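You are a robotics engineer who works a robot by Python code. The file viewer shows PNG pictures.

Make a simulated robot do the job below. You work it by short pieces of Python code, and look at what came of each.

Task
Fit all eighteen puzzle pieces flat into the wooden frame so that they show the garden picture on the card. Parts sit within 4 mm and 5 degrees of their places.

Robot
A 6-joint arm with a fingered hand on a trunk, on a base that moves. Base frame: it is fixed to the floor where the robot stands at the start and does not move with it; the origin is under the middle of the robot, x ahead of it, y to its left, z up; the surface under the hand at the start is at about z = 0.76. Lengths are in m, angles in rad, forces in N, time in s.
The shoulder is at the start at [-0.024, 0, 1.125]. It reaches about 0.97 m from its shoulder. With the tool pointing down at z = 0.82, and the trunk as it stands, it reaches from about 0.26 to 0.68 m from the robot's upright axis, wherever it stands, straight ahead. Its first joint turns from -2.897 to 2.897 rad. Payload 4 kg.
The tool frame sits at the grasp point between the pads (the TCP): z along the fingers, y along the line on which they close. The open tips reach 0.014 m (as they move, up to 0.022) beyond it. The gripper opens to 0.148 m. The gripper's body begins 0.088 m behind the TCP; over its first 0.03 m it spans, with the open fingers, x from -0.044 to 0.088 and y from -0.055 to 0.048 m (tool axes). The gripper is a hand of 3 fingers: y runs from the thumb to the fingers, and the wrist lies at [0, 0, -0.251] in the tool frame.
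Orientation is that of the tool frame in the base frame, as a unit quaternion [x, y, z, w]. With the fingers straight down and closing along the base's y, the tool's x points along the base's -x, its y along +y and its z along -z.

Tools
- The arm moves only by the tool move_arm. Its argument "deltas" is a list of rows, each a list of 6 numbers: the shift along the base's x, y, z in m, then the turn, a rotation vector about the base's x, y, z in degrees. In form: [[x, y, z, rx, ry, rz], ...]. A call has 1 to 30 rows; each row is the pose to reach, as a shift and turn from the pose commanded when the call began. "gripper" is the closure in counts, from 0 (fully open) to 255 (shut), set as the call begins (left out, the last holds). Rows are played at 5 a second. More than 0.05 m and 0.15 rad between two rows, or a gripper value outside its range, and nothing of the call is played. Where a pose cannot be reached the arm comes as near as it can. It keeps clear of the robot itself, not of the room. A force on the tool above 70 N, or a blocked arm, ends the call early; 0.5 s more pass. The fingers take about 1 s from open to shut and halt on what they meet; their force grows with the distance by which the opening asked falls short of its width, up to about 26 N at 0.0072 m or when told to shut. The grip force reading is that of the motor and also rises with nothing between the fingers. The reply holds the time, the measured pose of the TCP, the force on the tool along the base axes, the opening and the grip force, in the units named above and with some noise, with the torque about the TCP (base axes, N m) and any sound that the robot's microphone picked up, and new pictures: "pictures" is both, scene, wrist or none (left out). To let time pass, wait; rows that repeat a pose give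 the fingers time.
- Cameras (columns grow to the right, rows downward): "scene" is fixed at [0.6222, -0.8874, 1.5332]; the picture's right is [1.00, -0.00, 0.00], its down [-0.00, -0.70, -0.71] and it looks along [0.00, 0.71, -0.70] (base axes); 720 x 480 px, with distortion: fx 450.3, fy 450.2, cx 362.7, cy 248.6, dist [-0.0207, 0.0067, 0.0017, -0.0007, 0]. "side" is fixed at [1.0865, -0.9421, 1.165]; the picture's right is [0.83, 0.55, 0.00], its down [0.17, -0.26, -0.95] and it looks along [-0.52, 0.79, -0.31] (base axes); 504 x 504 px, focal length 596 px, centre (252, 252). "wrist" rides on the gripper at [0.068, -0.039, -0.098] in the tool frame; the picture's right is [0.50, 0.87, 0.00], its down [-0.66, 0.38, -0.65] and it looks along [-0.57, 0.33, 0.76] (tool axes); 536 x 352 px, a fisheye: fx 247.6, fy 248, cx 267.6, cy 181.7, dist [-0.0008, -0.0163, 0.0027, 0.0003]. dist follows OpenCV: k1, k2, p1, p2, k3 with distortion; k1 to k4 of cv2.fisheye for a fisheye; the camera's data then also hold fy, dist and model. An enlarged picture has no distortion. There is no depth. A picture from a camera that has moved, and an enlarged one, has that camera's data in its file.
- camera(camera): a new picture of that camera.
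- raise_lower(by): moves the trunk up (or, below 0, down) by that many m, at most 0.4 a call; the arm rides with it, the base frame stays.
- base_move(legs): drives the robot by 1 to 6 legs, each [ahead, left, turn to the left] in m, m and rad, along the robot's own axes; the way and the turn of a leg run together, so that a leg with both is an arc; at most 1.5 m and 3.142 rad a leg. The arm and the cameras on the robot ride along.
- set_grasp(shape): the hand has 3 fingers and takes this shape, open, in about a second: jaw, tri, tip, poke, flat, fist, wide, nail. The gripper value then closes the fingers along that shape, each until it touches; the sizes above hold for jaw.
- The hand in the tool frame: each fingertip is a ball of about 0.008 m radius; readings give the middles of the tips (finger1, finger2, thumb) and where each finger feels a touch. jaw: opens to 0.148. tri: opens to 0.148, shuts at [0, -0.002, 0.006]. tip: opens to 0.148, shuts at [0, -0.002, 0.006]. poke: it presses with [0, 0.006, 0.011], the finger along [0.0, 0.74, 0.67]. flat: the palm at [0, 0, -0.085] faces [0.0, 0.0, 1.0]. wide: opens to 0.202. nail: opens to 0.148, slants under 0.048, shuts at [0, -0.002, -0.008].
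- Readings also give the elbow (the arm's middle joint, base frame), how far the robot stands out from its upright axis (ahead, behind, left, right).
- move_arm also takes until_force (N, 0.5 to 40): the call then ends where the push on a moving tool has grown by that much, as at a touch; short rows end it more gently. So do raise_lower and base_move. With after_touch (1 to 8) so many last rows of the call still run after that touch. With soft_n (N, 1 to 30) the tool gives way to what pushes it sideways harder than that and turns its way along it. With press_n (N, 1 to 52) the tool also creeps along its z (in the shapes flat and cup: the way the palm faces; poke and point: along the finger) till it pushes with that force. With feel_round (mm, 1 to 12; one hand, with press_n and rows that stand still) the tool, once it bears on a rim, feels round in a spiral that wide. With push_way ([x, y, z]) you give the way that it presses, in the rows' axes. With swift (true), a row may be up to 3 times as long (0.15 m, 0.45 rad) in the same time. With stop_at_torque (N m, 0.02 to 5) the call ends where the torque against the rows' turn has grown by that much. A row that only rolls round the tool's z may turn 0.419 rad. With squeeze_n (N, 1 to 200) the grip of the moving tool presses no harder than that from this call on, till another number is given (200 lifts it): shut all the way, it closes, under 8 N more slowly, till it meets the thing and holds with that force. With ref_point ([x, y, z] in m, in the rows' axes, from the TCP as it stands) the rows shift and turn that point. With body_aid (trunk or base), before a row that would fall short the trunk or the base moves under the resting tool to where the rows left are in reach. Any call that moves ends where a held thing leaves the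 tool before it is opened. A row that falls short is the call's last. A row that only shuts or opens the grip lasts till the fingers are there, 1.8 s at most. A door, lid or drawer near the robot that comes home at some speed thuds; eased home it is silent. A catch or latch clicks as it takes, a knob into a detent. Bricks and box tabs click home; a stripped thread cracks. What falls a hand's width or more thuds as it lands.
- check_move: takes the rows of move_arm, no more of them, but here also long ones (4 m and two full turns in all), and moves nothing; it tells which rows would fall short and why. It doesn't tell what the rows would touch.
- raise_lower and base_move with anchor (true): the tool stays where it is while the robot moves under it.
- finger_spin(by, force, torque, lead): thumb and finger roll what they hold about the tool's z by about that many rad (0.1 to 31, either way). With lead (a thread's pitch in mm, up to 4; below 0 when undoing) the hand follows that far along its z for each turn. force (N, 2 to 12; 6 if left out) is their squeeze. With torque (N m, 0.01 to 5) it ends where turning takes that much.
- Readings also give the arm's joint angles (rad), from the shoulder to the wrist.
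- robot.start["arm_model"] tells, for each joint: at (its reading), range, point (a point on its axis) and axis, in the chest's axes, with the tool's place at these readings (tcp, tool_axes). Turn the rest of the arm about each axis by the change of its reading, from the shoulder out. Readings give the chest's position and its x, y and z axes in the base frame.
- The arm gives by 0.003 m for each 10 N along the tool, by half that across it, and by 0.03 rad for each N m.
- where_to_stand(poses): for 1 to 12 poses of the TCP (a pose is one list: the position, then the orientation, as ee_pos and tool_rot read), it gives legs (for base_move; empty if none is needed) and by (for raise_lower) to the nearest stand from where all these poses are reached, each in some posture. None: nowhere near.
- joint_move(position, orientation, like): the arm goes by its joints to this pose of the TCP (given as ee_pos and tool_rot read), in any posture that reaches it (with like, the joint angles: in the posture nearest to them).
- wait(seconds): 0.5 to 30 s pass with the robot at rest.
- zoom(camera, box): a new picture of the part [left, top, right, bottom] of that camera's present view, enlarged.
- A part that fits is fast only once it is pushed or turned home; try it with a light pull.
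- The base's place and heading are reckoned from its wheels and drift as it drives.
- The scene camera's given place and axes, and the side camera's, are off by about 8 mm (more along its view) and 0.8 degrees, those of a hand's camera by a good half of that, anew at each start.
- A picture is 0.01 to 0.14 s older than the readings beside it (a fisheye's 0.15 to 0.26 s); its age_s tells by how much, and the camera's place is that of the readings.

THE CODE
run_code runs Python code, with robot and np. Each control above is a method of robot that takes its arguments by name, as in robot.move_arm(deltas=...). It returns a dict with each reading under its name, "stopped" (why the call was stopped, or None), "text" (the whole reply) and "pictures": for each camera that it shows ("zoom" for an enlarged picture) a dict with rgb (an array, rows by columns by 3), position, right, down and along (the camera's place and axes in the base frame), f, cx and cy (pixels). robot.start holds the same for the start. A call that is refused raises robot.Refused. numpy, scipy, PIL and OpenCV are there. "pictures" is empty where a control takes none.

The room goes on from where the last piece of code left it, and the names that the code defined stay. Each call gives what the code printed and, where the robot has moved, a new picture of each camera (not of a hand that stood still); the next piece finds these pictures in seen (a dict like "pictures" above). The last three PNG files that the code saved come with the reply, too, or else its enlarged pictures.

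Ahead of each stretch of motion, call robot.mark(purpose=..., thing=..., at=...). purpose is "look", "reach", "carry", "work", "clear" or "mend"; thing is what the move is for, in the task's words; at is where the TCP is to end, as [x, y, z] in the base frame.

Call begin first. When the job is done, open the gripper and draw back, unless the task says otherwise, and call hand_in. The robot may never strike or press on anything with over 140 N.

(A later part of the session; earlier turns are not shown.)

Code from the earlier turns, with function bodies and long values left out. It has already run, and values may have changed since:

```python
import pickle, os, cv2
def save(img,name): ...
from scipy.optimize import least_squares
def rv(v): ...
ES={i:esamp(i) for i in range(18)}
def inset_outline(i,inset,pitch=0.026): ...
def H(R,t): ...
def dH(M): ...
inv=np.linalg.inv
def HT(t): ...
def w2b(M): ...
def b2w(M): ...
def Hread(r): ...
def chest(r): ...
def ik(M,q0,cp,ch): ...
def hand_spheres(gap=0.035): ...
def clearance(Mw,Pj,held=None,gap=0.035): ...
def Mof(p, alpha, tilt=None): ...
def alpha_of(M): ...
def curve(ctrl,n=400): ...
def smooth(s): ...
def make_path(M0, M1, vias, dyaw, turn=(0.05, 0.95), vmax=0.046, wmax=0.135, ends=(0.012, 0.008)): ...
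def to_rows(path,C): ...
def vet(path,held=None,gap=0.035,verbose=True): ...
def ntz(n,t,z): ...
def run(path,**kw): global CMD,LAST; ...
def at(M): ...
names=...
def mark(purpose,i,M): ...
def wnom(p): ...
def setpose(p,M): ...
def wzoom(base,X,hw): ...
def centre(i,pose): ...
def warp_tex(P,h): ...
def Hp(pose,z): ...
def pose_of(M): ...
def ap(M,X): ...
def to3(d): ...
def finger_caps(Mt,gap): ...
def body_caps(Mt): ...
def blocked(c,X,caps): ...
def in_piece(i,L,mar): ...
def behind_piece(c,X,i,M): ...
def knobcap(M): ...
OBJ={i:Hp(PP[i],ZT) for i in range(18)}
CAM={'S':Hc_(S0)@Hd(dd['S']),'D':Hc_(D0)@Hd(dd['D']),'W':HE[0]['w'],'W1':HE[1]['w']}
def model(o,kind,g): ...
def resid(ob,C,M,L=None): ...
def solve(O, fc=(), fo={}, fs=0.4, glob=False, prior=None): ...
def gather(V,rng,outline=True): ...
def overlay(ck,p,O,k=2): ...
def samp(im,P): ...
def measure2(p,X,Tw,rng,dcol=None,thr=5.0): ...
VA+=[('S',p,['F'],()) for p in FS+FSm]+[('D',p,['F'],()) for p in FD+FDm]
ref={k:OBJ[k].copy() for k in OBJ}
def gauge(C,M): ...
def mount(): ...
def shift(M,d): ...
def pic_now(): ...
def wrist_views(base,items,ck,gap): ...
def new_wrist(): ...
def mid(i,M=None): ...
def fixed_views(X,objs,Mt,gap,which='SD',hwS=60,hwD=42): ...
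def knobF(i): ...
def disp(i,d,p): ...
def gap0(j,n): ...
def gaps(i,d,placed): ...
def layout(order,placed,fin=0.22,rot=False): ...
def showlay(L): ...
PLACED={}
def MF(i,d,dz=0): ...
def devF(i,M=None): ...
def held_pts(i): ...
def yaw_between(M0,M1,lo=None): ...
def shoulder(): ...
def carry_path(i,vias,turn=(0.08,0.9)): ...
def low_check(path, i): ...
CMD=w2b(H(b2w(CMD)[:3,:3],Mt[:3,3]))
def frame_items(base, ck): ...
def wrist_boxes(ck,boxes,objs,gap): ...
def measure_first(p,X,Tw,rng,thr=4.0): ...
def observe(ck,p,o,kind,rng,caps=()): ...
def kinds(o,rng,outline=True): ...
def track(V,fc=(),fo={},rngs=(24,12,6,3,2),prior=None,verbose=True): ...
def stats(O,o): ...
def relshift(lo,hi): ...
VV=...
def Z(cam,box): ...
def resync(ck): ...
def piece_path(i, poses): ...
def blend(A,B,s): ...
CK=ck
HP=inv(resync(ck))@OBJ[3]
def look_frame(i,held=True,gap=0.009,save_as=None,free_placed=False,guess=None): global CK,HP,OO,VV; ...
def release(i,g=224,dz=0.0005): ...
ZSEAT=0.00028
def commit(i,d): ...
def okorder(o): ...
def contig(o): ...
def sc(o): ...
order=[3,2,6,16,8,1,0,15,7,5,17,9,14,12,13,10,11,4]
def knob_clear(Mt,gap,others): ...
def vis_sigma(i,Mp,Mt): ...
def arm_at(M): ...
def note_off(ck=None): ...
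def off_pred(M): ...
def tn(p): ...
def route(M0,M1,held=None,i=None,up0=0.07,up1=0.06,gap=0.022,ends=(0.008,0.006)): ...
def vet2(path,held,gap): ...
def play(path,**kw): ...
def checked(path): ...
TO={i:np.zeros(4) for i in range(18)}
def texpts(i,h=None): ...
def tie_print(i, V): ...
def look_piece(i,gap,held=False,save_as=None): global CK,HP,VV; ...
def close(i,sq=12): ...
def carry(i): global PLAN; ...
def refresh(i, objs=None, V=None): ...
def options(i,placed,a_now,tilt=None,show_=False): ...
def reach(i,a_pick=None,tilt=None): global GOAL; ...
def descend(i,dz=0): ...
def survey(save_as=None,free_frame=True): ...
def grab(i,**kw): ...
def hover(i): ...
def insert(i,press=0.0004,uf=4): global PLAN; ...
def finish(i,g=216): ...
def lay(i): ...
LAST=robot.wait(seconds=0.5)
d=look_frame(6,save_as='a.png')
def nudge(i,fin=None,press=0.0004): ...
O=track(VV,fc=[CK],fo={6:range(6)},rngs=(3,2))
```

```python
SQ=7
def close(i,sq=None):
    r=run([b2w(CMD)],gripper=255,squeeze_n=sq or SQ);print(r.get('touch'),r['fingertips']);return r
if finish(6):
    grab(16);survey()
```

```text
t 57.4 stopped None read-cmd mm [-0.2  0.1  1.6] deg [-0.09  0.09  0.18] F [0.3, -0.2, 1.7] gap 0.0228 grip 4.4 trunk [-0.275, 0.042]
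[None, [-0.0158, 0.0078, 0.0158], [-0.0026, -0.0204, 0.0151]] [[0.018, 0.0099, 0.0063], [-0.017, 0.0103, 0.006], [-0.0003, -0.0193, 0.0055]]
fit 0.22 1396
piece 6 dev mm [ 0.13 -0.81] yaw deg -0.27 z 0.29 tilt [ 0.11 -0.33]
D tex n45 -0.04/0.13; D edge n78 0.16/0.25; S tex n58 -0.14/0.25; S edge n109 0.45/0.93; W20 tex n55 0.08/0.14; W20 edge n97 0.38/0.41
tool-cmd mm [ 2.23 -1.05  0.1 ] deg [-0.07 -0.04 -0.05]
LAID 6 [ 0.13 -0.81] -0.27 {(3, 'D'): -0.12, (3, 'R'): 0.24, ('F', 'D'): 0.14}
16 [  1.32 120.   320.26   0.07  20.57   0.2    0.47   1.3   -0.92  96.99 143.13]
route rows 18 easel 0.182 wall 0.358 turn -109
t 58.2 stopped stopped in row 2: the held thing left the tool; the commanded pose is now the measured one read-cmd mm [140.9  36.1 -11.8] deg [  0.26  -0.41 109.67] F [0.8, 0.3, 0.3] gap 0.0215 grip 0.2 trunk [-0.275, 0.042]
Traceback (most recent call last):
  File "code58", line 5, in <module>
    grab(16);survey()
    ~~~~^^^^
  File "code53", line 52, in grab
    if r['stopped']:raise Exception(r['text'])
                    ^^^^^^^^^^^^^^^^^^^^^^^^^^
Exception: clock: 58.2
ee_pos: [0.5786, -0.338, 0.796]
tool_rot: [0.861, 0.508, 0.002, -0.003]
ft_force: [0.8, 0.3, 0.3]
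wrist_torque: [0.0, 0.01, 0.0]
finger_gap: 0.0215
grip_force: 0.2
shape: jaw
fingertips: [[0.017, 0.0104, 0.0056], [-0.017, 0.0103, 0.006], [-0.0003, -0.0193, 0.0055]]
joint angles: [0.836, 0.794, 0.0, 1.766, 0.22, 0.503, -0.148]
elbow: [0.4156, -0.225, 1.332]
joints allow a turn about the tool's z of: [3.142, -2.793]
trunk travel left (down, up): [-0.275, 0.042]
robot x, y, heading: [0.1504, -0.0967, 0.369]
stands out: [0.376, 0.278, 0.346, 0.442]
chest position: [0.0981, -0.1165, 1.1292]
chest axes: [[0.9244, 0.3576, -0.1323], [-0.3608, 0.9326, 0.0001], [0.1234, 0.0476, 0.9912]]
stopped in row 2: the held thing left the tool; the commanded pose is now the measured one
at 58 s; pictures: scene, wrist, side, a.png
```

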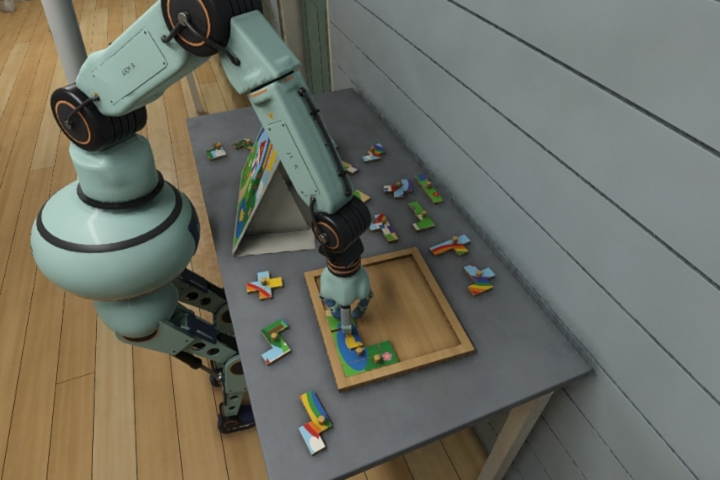

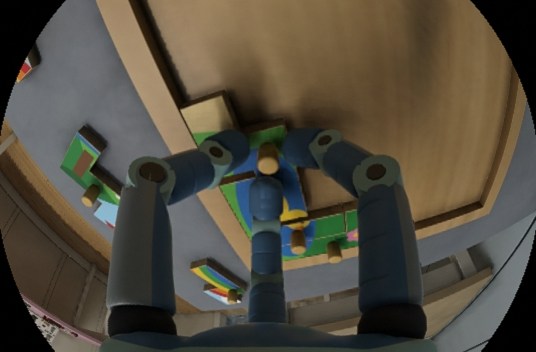

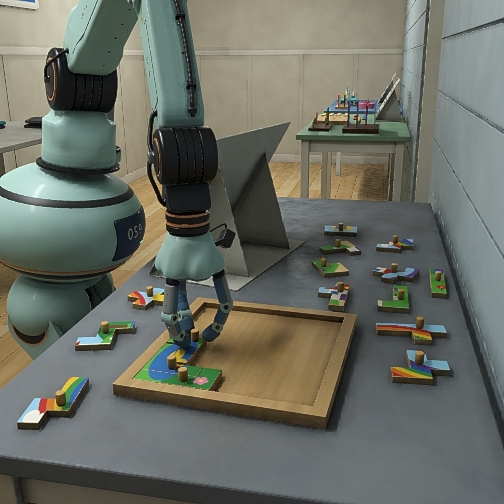

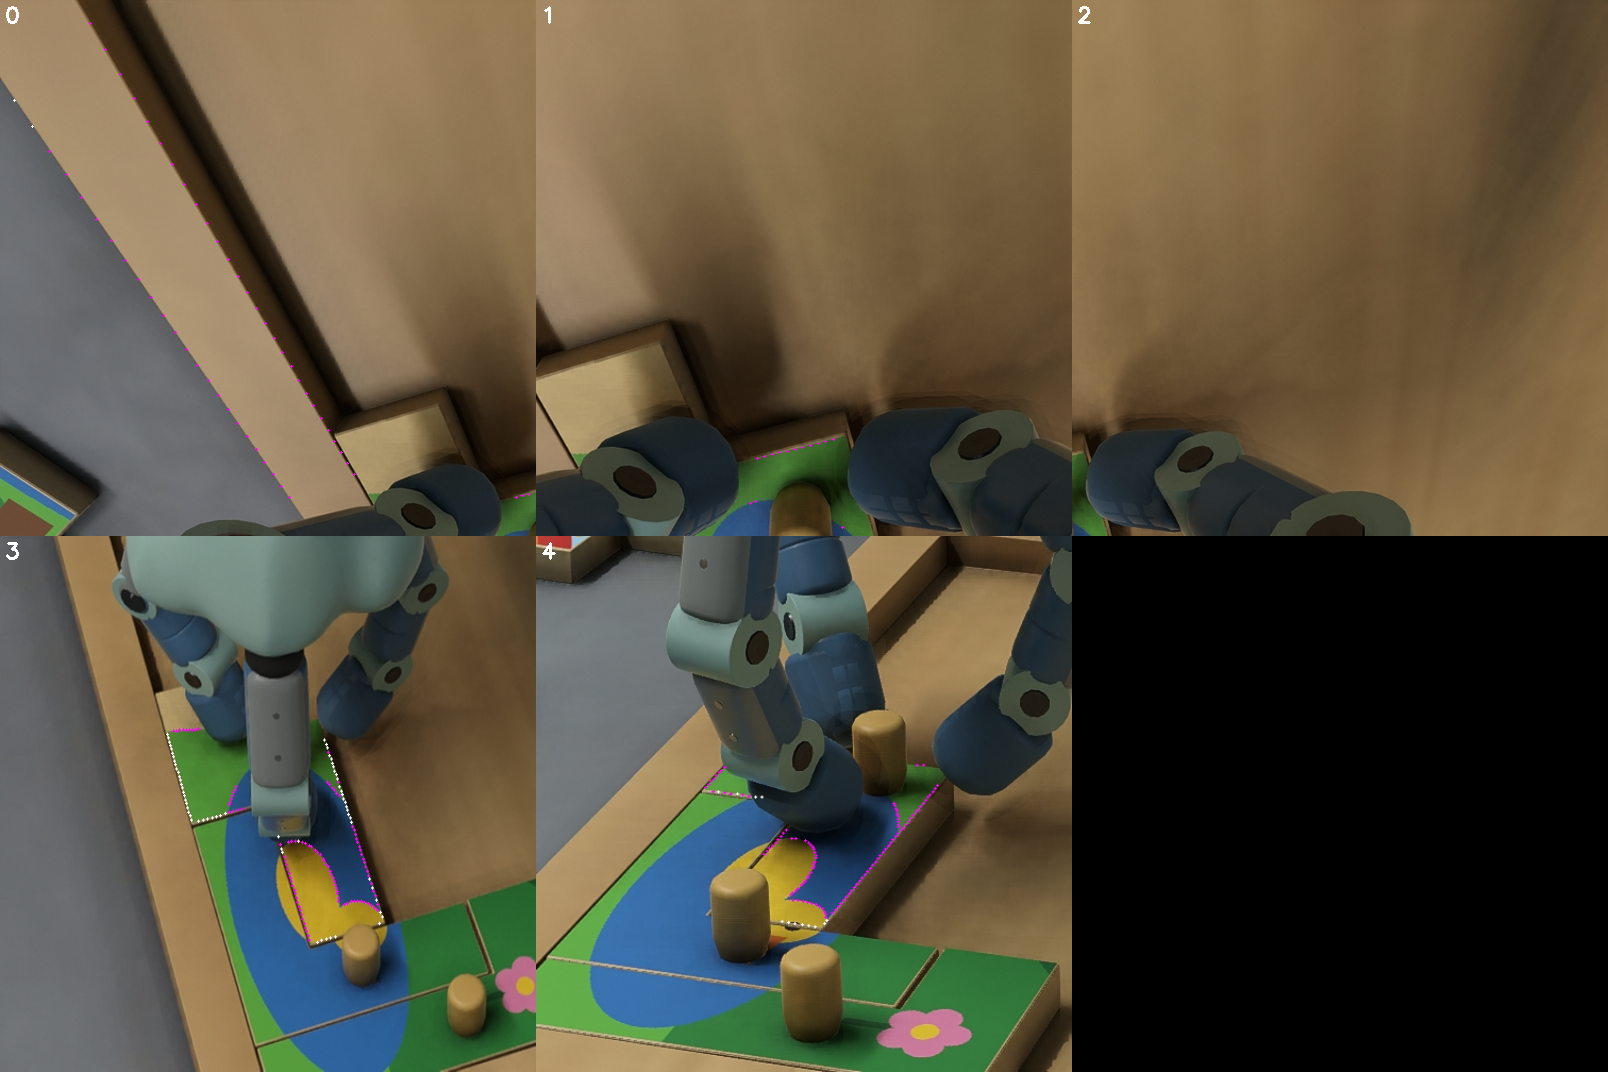

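```python
CMD=Hread(LAST)
save(cv2.resize(Z('scene',[300,300,420,380])['rgb'],None,fx=1.5,fy=1.5),'b.png');save(cv2.resize(Z('side',[135,305,235,405])['rgb'],None,fx=2,fy=2),'c.png')
try:
    d=look_frame(6,held=False,gap=0.0215,save_as='a.png');print(gaps(6,d,PLACED))
except Exception as e: print(e)
```

```text
fit 0.23 1388
piece 6 dev mm [-4.5  -0.68] yaw deg -0.57 z 0.30 tilt [ 0.13 -0.32]
D tex n46 -0.05/0.11; D edge n78 0.20/0.22; S tex n51 -0.17/0.25; S edge n115 0.49/0.93; W21 tex n50 0.05/0.10; W21 edge n87 0.06/0.39
tool-cmd mm [ 3.09 -1.03 -0.66] deg [ 0.02 -0.08 -0.24]
{(3, 'D'): -0.32, (3, 'R'): 4.8, ('F', 'D'): 0.21}
at 58 s; pictures: b.png, c.png, a.png
```

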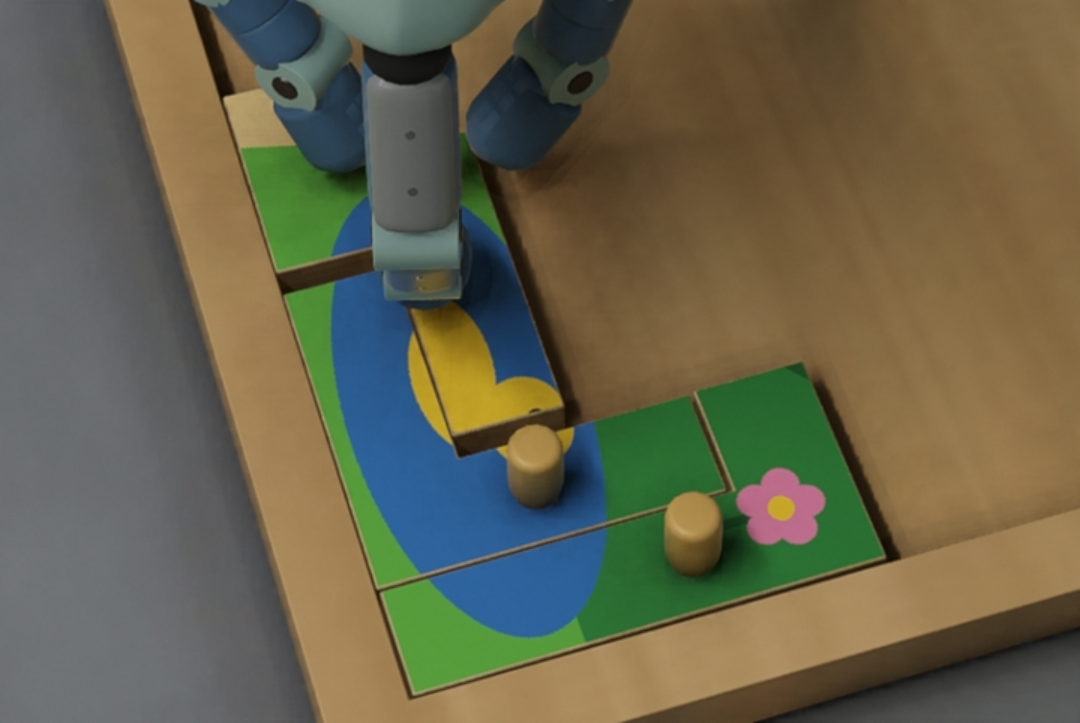

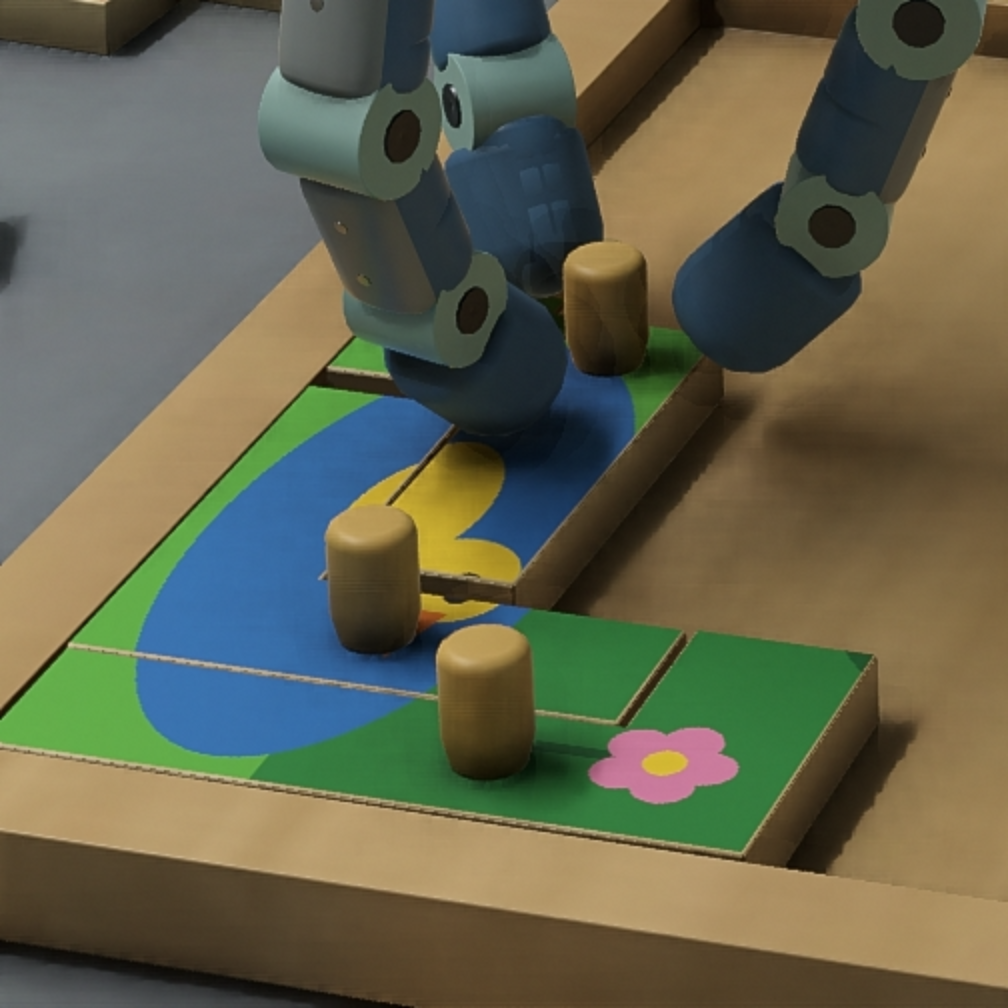

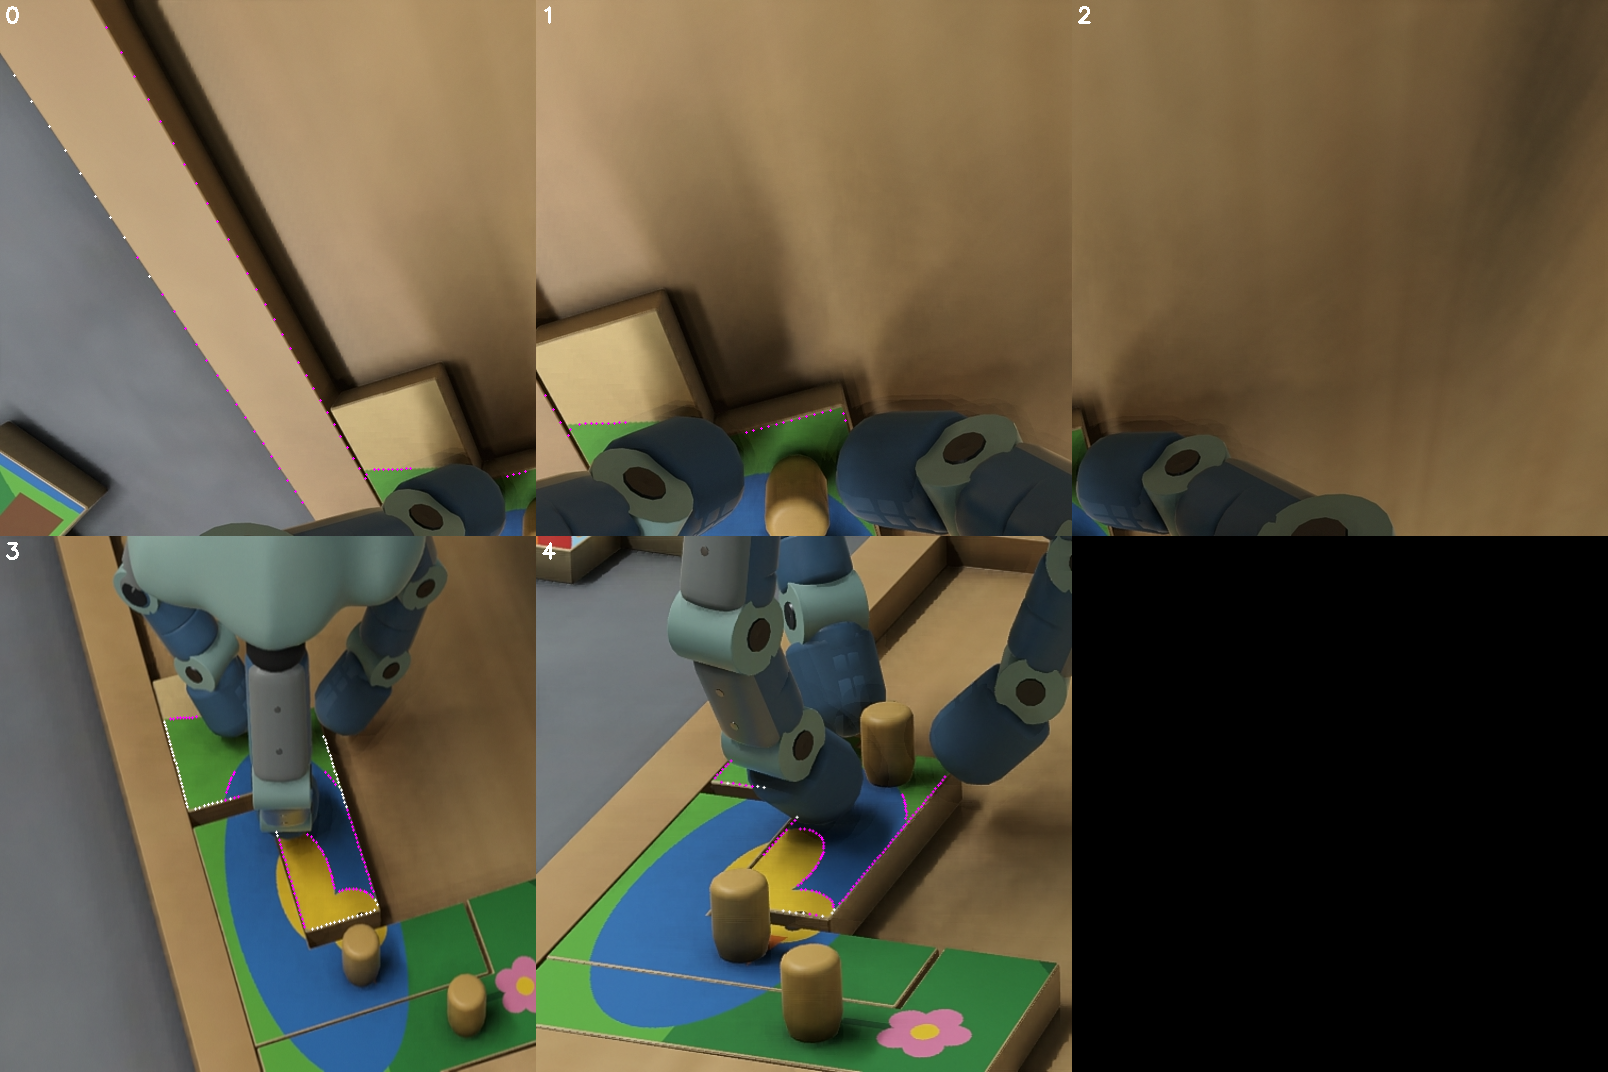

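```python
GZ=0.0188
del PLACED[6];Mt=resync(CK);CMD=w2b(H(b2w(CMD)[:3,:3],Mt[:3,3]-[0.0022,-0.001,0.0004]))
e=OBJ[6][:3,3]+[0,0,GZ]-Mt[:3,3];print(e);C=b2w(CMD)
robot.mark(purpose='mend',thing='puzzle piece: '+names[6],at=at(shift(C,e)))
r=run([shift(C,e*0.6),shift(C,e)],until_force=4);r=close(6)
HP=inv(shift(Mt,e))@OBJ[6];d=look_frame(6,save_as='a.png');print(gaps(6,d,PLACED),HP[:3,3])
```

```text
[ 0.001   0.0025 -0.0006]
t 58.9 stopped None read-cmd mm [0.1 0.6 0.3] deg [-0.  0. -0.] F [0.0, 0.6, -0.1] gap 0.0227 grip 0.0 trunk [-0.275, 0.042]
t 60.0 stopped None read-cmd mm [-0.   0.8  0.1] deg [ 0.  0. -0.] F [0.4, 0.8, -1.0] gap 0.0094 grip 6.9 trunk [-0.275, 0.042]
[[0.0052, 0.0033, 0.0057], [-0.0053, 0.0028, 0.0055], [-0.0003, -0.0061, 0.005]] [[0.0096, 0.0062, 0.006], [-0.0101, 0.0061, 0.0047], [0.0002, -0.0119, 0.006]]
fit 0.23 1301
change in hand mm [ 0.07 -0.44 -0.58] deg [ 0.4  -0.15  0.13]
piece 6 dev mm [-4.07 -0.85] yaw deg -0.42 z 0.71 tilt [-0.05 -0.8 ]
D tex n50 -0.12/0.15; D edge n97 0.30/0.34; S tex n67 -0.17/0.30; S edge n123 0.43/0.69; W22 tex n58 0.23/0.32; W22 edge n65 0.15/0.38
tool-cmd mm [ 2.53 -1.27  1.39] deg [ 0.02 -0.16 -0.22]
{(3, 'D'): -0.32, (3, 'R'): 4.4, ('F', 'D'): 0.07} [-0.0005 -0.0002  0.0194]
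at 60 s; pictures: scene, wrist, side, a.png
```

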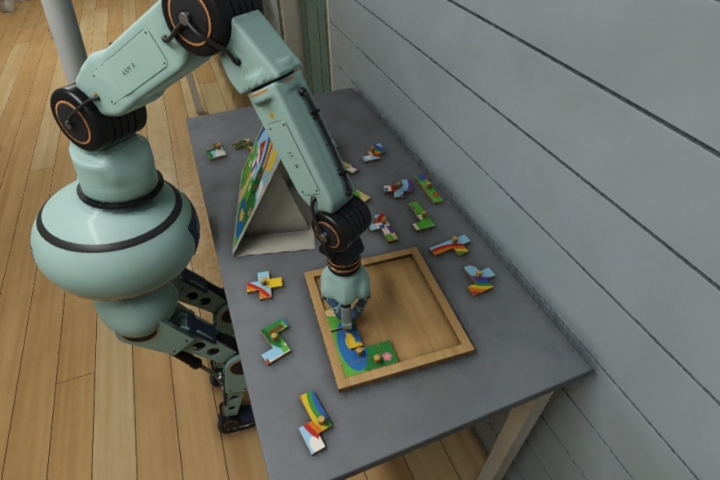

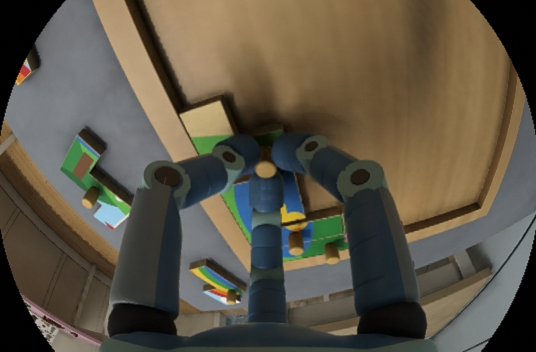

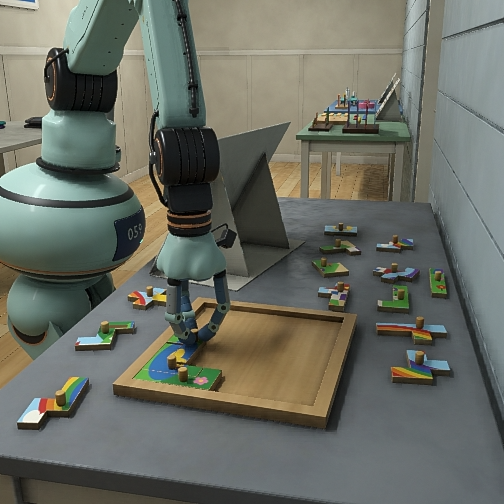

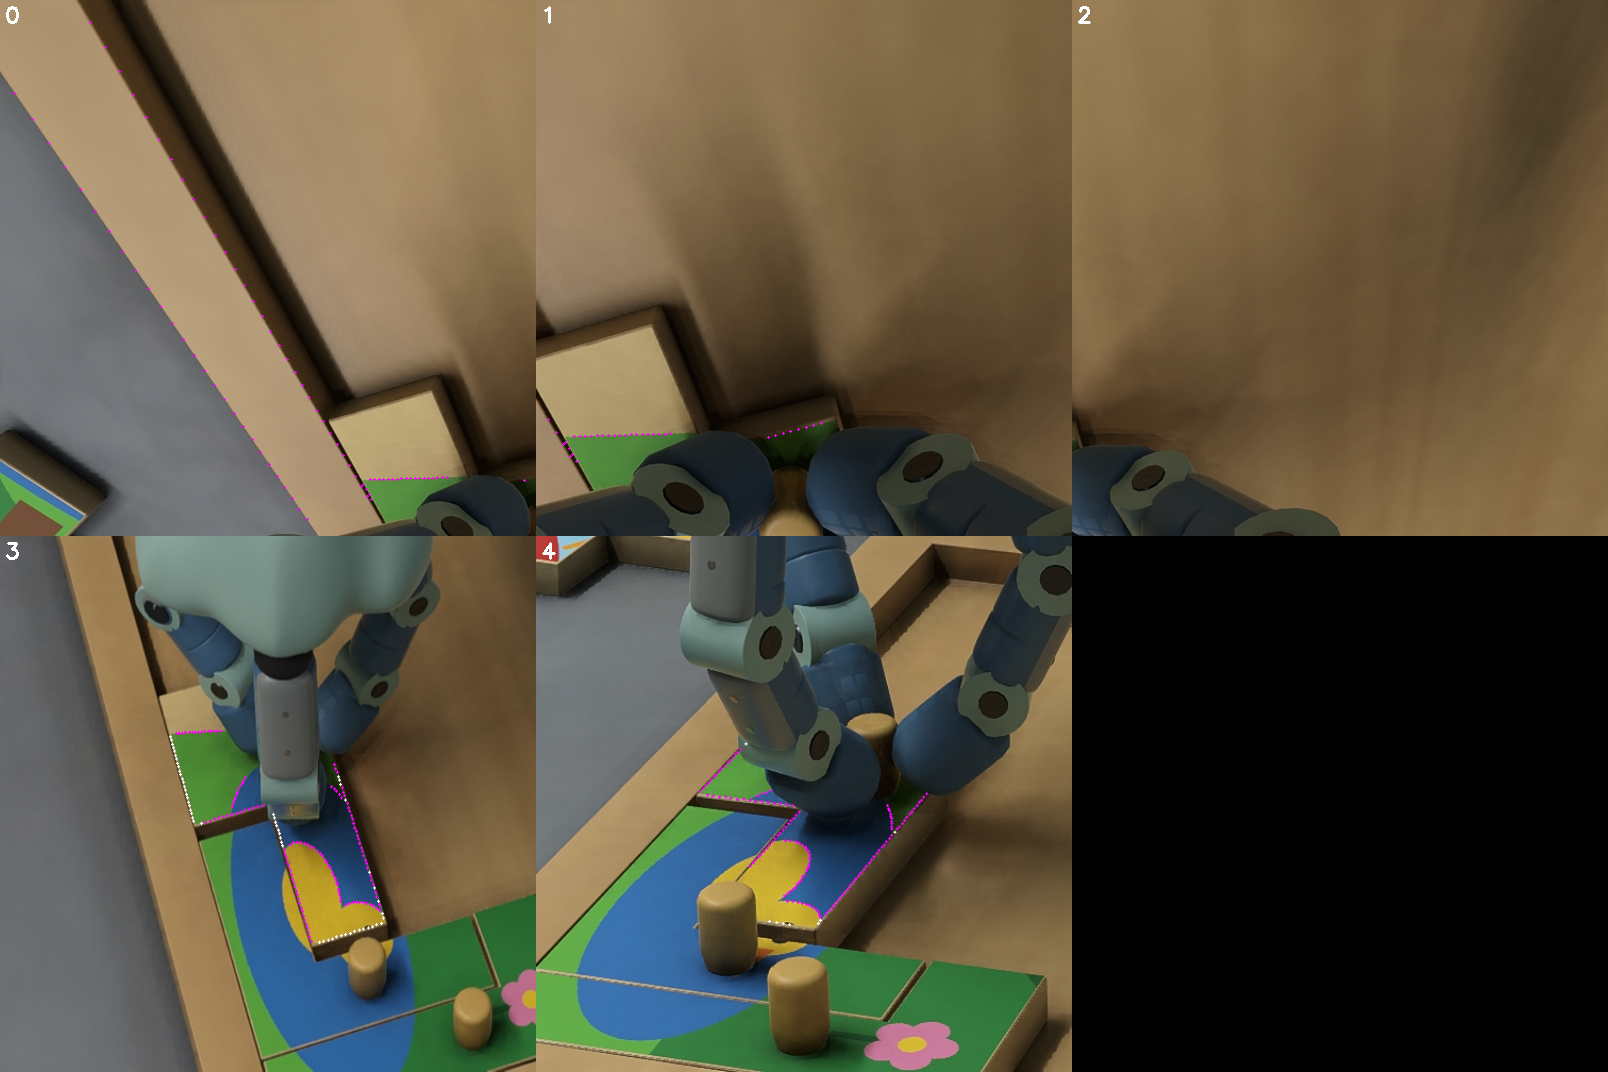

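```python
keepO=dict(OBJ);keepT={k:v.copy() for k,v in TO.items()};REST={}
for i in range(18):
    if i==1:continue
    for j in range(18):OBJ[j]=ref[j].copy()
    TO[i]=np.zeros(4);Vi=[v for v in VA if v[2]==[i]]
    for rng in(3,2):
        O=gather(Vi,rng,outline=False);solve(O,fo={i:[0,1,5]},fs=0.3)
    REST[i]=(OBJ[i].copy(),gather(Vi,2.5))
OBJ.update(keepO)
cks=['S','D','W','W1','W2']
def f(y):
    r=[]
    for k,i in enumerate(REST):
        M,O=REST[i]
        for x in O:
            if x['kind']!='edge':continue
            c=cks.index(x['ck']);U,N=ES[i];L=to3(U*0.026-N*(0.0007+y[c]))[x['idx']];L[:,2]=y[5+min(c,2)];t=y[8+3*k:11+3*k]
            r.append(resid(x,CAM[x['ck']],M@H(rv([0,0,t[2]]),[t[0],t[1],0]),L))
    return np.concatenate(r+[y[8:]/np.tile([0.0003,0.0003,0.005],17)])
s=least_squares(f,np.zeros(8+3*17),x_scale=1e-3,loss='soft_l1',f_scale=0.4,max_nfev=8);print((s.x[:8]*1000).round(2),np.median(np.abs(s.fun)))
TOr={i:-s.x[8+3*k:11+3*k] for k,i in enumerate(REST)}
for i in TOr: print(i,(TOr[i]*1000).round(2),(keepT[i]*1000).round(2) if keepT[i].any() else '')
TO.update(keepT)
```

```text
[ 0.03  0.04  0.07  0.06  0.11  0.02  0.01 -0.01] 0.34677976313522485
0 [-0.29 -0.11  0.58] 
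2 [-0.2   0.02 -0.49] [0.01 0.03 2.45 2.66]
3 [-0.06  0.06 -0.11] [-0.22 -0.3  -1.79 -2.5 ]
4 [-0.79  0.09  0.1 ] 
5 [ 0.07 -0.    0.61] 
6 [-0.12  0.05  1.  ] [-0.07  0.04 -1.46  1.11]
7 [ 0.02 -0.05  0.52] 
8 [-0.02 -0.04 -0.1 ] 
9 [-0.16 -0.19 -0.4 ] 
10 [-0.1   0.01  0.05] 
11 [ 0.1   0.13 -0.09] 
12 [ 0.03  0.05 -0.36] 
13 [-0.31 -0.03  0.89] 
14 [ 0.03  0.08 -0.95] 
15 [-0.26  0.03 -0.08] 
16 [0.03 0.03 0.33] 
17 [ 0.1  -0.12 -0.03]
at 60 s; pictures: none, as the robot has not moved
```

```python
for i in TOr:
    t=TOr[i];TO[i]=np.r_[t,0]
    if i not in(2,3,6): OBJ[i]=REST[i][0]@inv(H(rv([0,0,t[2]]),[t[0],t[1],0]))
_tie=tie_print
def tie_print(i,V):
    if i==1:_tie(i,V)
_gather=gather
def gather(V,rng,outline=True):
    O=_gather(V,rng,outline)
    for x in O:
        if x['kind']=='edge' and x['ck'] in'SD':x['w']=0.45
    return O
survey();d=look_frame(6,save_as='a.png');print(gaps(6,d,PLACED))
PLAN=layout([j for j in order if j not in PLACED],PLACED,rot=True)[0][6];print(PLAN)
def nudge(i,fin=None,purpose='carry',lift=0.0007):
    fin=PLAN['fin'] if fin is None else np.array(fin,float);d,z,t=devF(i);z=max(z/1000,lift);far=np.linalg.norm(d[:2]-fin[:2])>2
    poses=[blend(OBJ[i],MF(i,fin,z),s) for s in((0.35,0.7,0.92) if far else(0.6,))]+[MF(i,fin,z),MF(i,fin,ZSEAT),MF(i,fin,ZSEAT)]
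    path=piece_path(i,poses);mark(purpose,i,path[-1]);r=run(path,until_force=4);d=look_frame(i,save_as='a.png');print(gaps(i,d,PLACED));return r
r=nudge(6,PLAN['fin']+[-0.05,0.08,0],'mend')
```

```text
frame moved [-0.04 -0.04  0.15]
  3: 0.39 -0.61 0.19° change [ 0.49 -0.2   0.04] ;  2: 0.10 -0.02 0.42° change [0.19 0.03 0.18] ;
fit 0.17 1311
change in hand mm [-0.02 -0.09 -0.15] deg [-0.11  0.09  0.02]
piece 6 dev mm [-4.01 -0.83] yaw deg -0.40 z 0.65 tilt [ 0.08 -0.66]
D tex n50 -0.27/0.55; D edge n101 0.65/0.69; S tex n66 -0.04/0.11; S edge n124 0.45/0.79; W23 tex n60 0.11/0.15; W23 edge n66 0.20/0.44
tool-cmd mm [ 2.67 -1.32  1.49] deg [ 0.04 -0.12 -0.22]
{(3, 'D'): -0.07, (3, 'R'): 4.83, ('F', 'D'): 0.1}
{'fin': array([-0.    , -0.7972, -0.    ]), 'ins': array([-0.591 ,  0.4828, -0.    ]), 'c': np.float64(1.5)}
t 61.4 stopped None read-cmd mm [0.4 0.  1.4] deg [-0.22 -0.23  0.02] F [0.1, 0.7, -0.4] gap 0.0087 grip 6.6 trunk [-0.275, 0.042]
fit 0.15 1330
change in hand mm [-0.02  0.14  1.04] deg [ 0.77  0.84 -0.51]
piece 6 dev mm [-0.26 -0.04] yaw deg -0.40 z 1.51 tilt [ 0.68 -0.78]
D tex n51 -0.09/0.11; D edge n96 0.25/0.26; S tex n67 0.05/0.09; S edge n113 0.50/0.85; W24 tex n56 0.02/0.09; W24 edge n65 -0.25/0.34
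tool-cmd mm [ 3.12 -0.93  1.68] deg [-0.11 -0.17 -0.11]
{(3, 'D'): 0.72, (3, 'R'): 1.08, ('F', 'D'): 0.89}
at 61 s; pictures: scene, wrist, side, a.png
```

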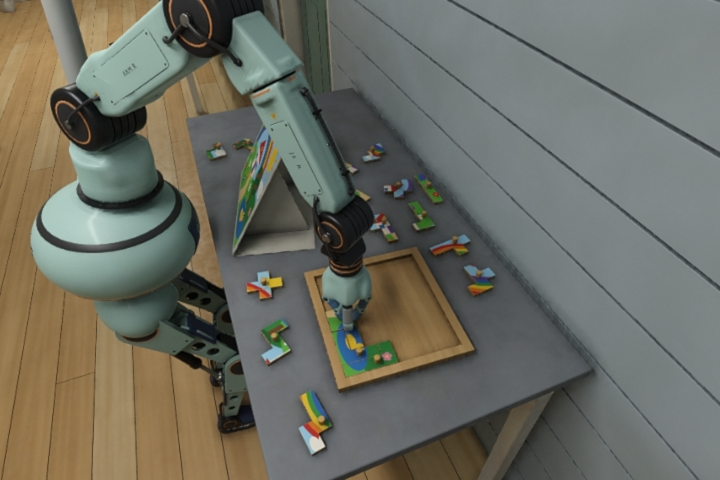

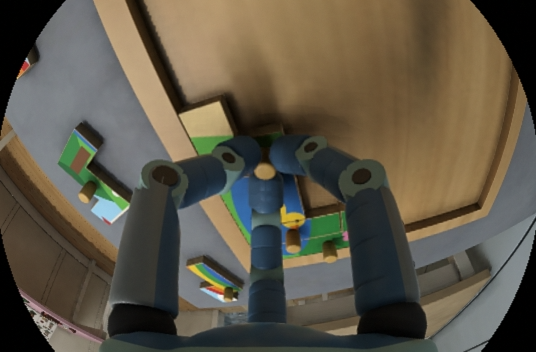

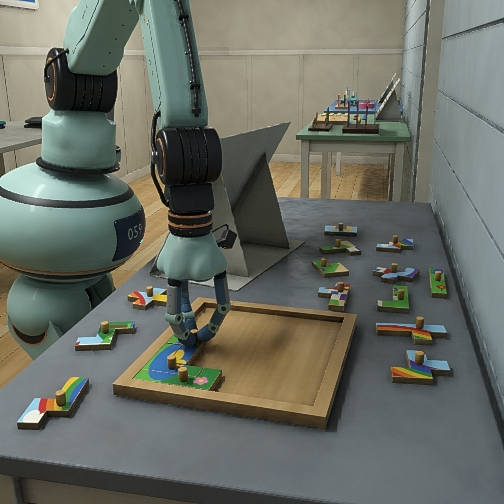

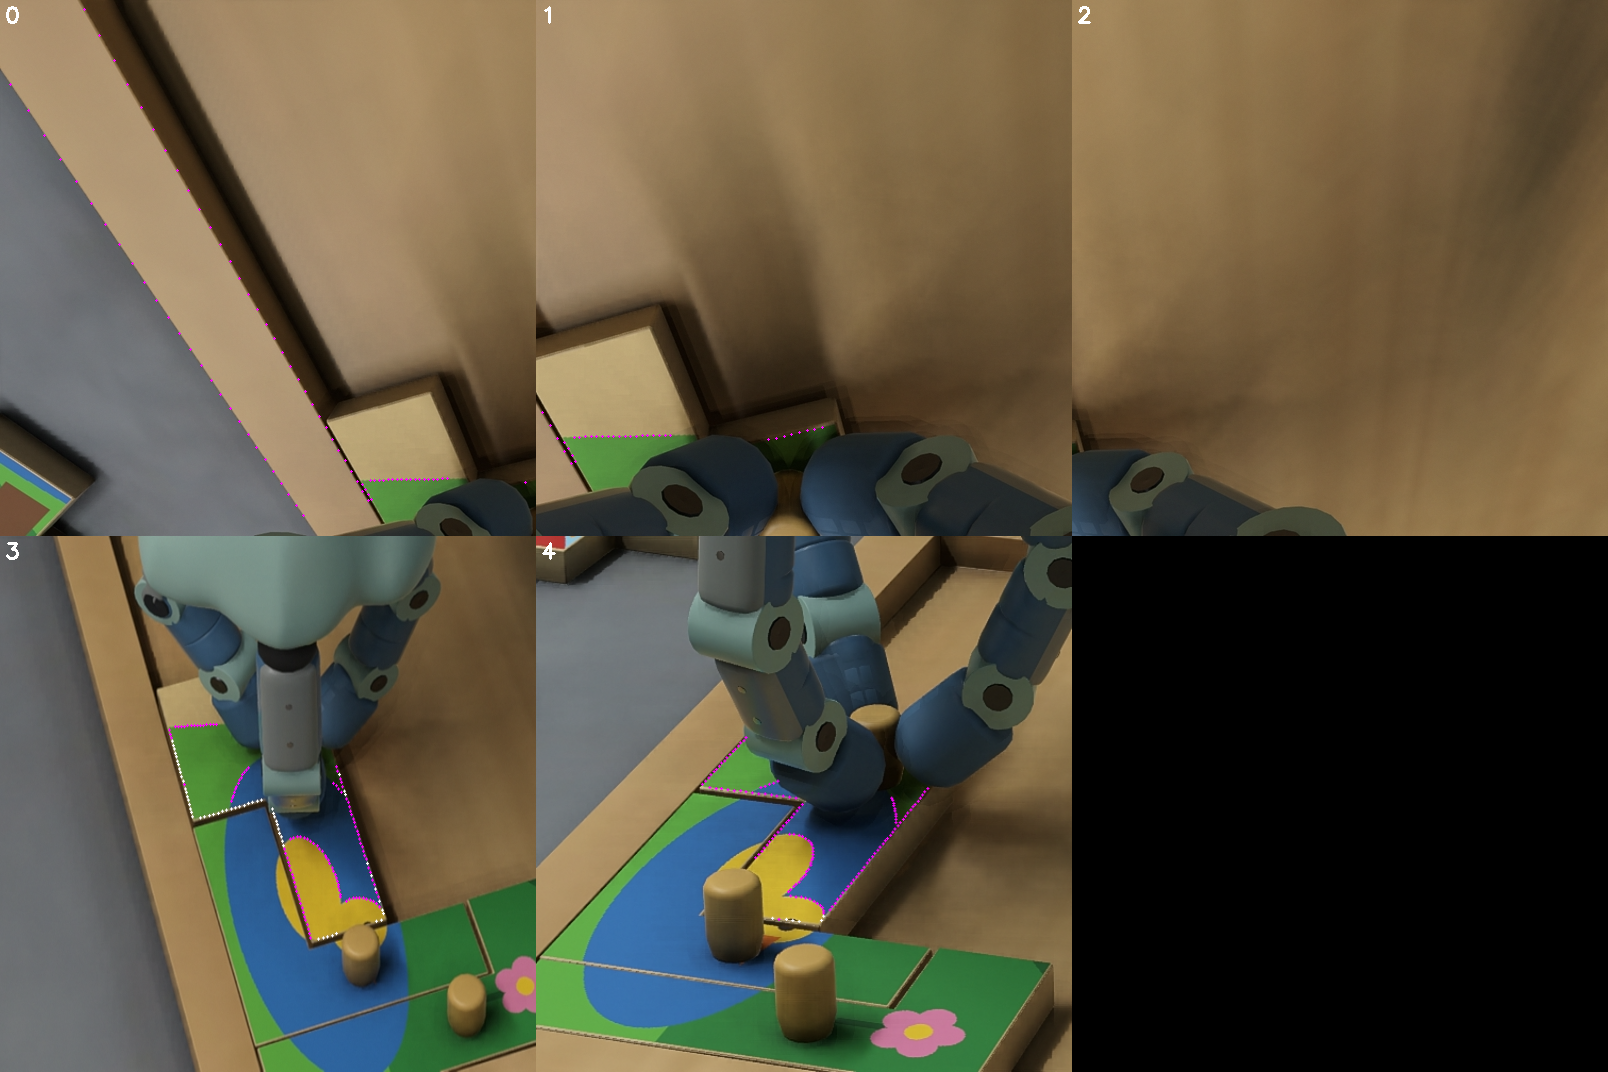

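```python
def piece_path(i,poses,level=None):
    Mt=resync(CK);C=b2w(CMD);out=[];M=OBJ[i];tl=np.degrees(np.linalg.norm(M[:2,2]))
    if level is None: level=0.0 if tl<1.6 else 1-0.6/tl
    ax=np.cross(M[:3,2],[0,0,1.]);Rl=rv(ax*level);c=np.array([[0,0,-0.005]])
    for P in poses:
        R=rv([0,0,pose_of(P)[2]-yawM(M)])@Rl;pt=ap(P,c)[0];pt[2]+=0
        Tp=R@(Mt[:3,3]-ap(M,c)[0])+pt
        out.append(H(R@C[:3,:3],C[:3,3]+Tp-Mt[:3,3]))
    return out
def yawM(M): return np.arctan2(M[1,0]-M[0,1],M[0,0]+M[1,1])+np.pi/2
def droop(i):
    z=ap(OBJ[i],to3(inset_outline(i,0)))[:,2]-OBJ[i][2,3];return -z.min(),z.max()
def nudge(i,fin=None,purpose='carry'):
    fin=PLAN['fin'] if fin is None else np.array(fin,float);d,z,t=devF(i);zl=ZSEAT+0.5*droop(i)[0];z=max(z/1000,zl);far=np.linalg.norm(d[:2]-fin[:2])>2
    poses=[MF(i,d+(fin-d)*s,z) for s in((0.35,0.7,0.92) if far else(0.7,))]+[MF(i,fin,(z+zl)/2),MF(i,fin,zl),MF(i,fin,zl)]
    path=piece_path(i,poses);mark(purpose,i,path[-1]);r=run(path,until_force=4);d=look_frame(i,save_as='a.png');print(gaps(i,d,PLACED));return r
def finish(i,g=216):
    dz=float(np.clip(0.0198-HP[2,3],0.001,0.003));C=b2w(CMD)
    path=[shift(C,[0,0,dz*0.7]),shift(C,[0,0,dz+0.001])];mark('clear',i,path[-1]);r=run(path,gripper=g);print(r.get('touch'))
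    d=look_frame(i,held=False,gap=r['finger_gap'],save_as='a.png');z,t=devF(i)[1:]
    if abs(z-0.28)<0.5 and np.abs(t).max()<0.6 and not r.get('touch'):
        commit(i,d);print('LAID',i,d[:2].round(2),'%.2f'%np.degrees(d[2]),gaps(i,d,PLACED));return True
    print('NOT FLAT or touching');return False
print(yawM(OBJ[6]),pose_of(OBJ[6]),droop(6))
r=nudge(6,[0,-0.72,0.001],'mend')
```

```text
0.29187649479541045 [ 0.5868 -0.3398  0.2918] (np.float64(0.0009536546150719083), np.float64(0.000331157201148069))
t 62.4 stopped None read-cmd mm [ 1.3 -0.1  1.5] deg [-0.21 -0.23  0.07] F [0.7, 0.2, -0.2] gap 0.0087 grip 6.9 trunk [-0.275, 0.042]
fit 0.15 1318
change in hand mm [-0.06  0.03 -0.  ] deg [-0.3  -0.5  -0.49]
piece 6 dev mm [ 0.12 -0.81] yaw deg -0.38 z 0.55 tilt [ 0.17 -0.49]
D tex n51 -0.13/0.15; D edge n95 0.20/0.26; S tex n67 0.05/0.11; S edge n112 0.53/0.83; W25 tex n58 0.02/0.08; W25 edge n67 -0.10/0.26
tool-cmd mm [ 3.1  -1.06  1.48] deg [-0.11 -0.2  -0.05]
{(3, 'D'): -0.02, (3, 'R'): 0.71, ('F', 'D'): 0.13}
at 62 s; pictures: scene, wrist, side, a.png
```

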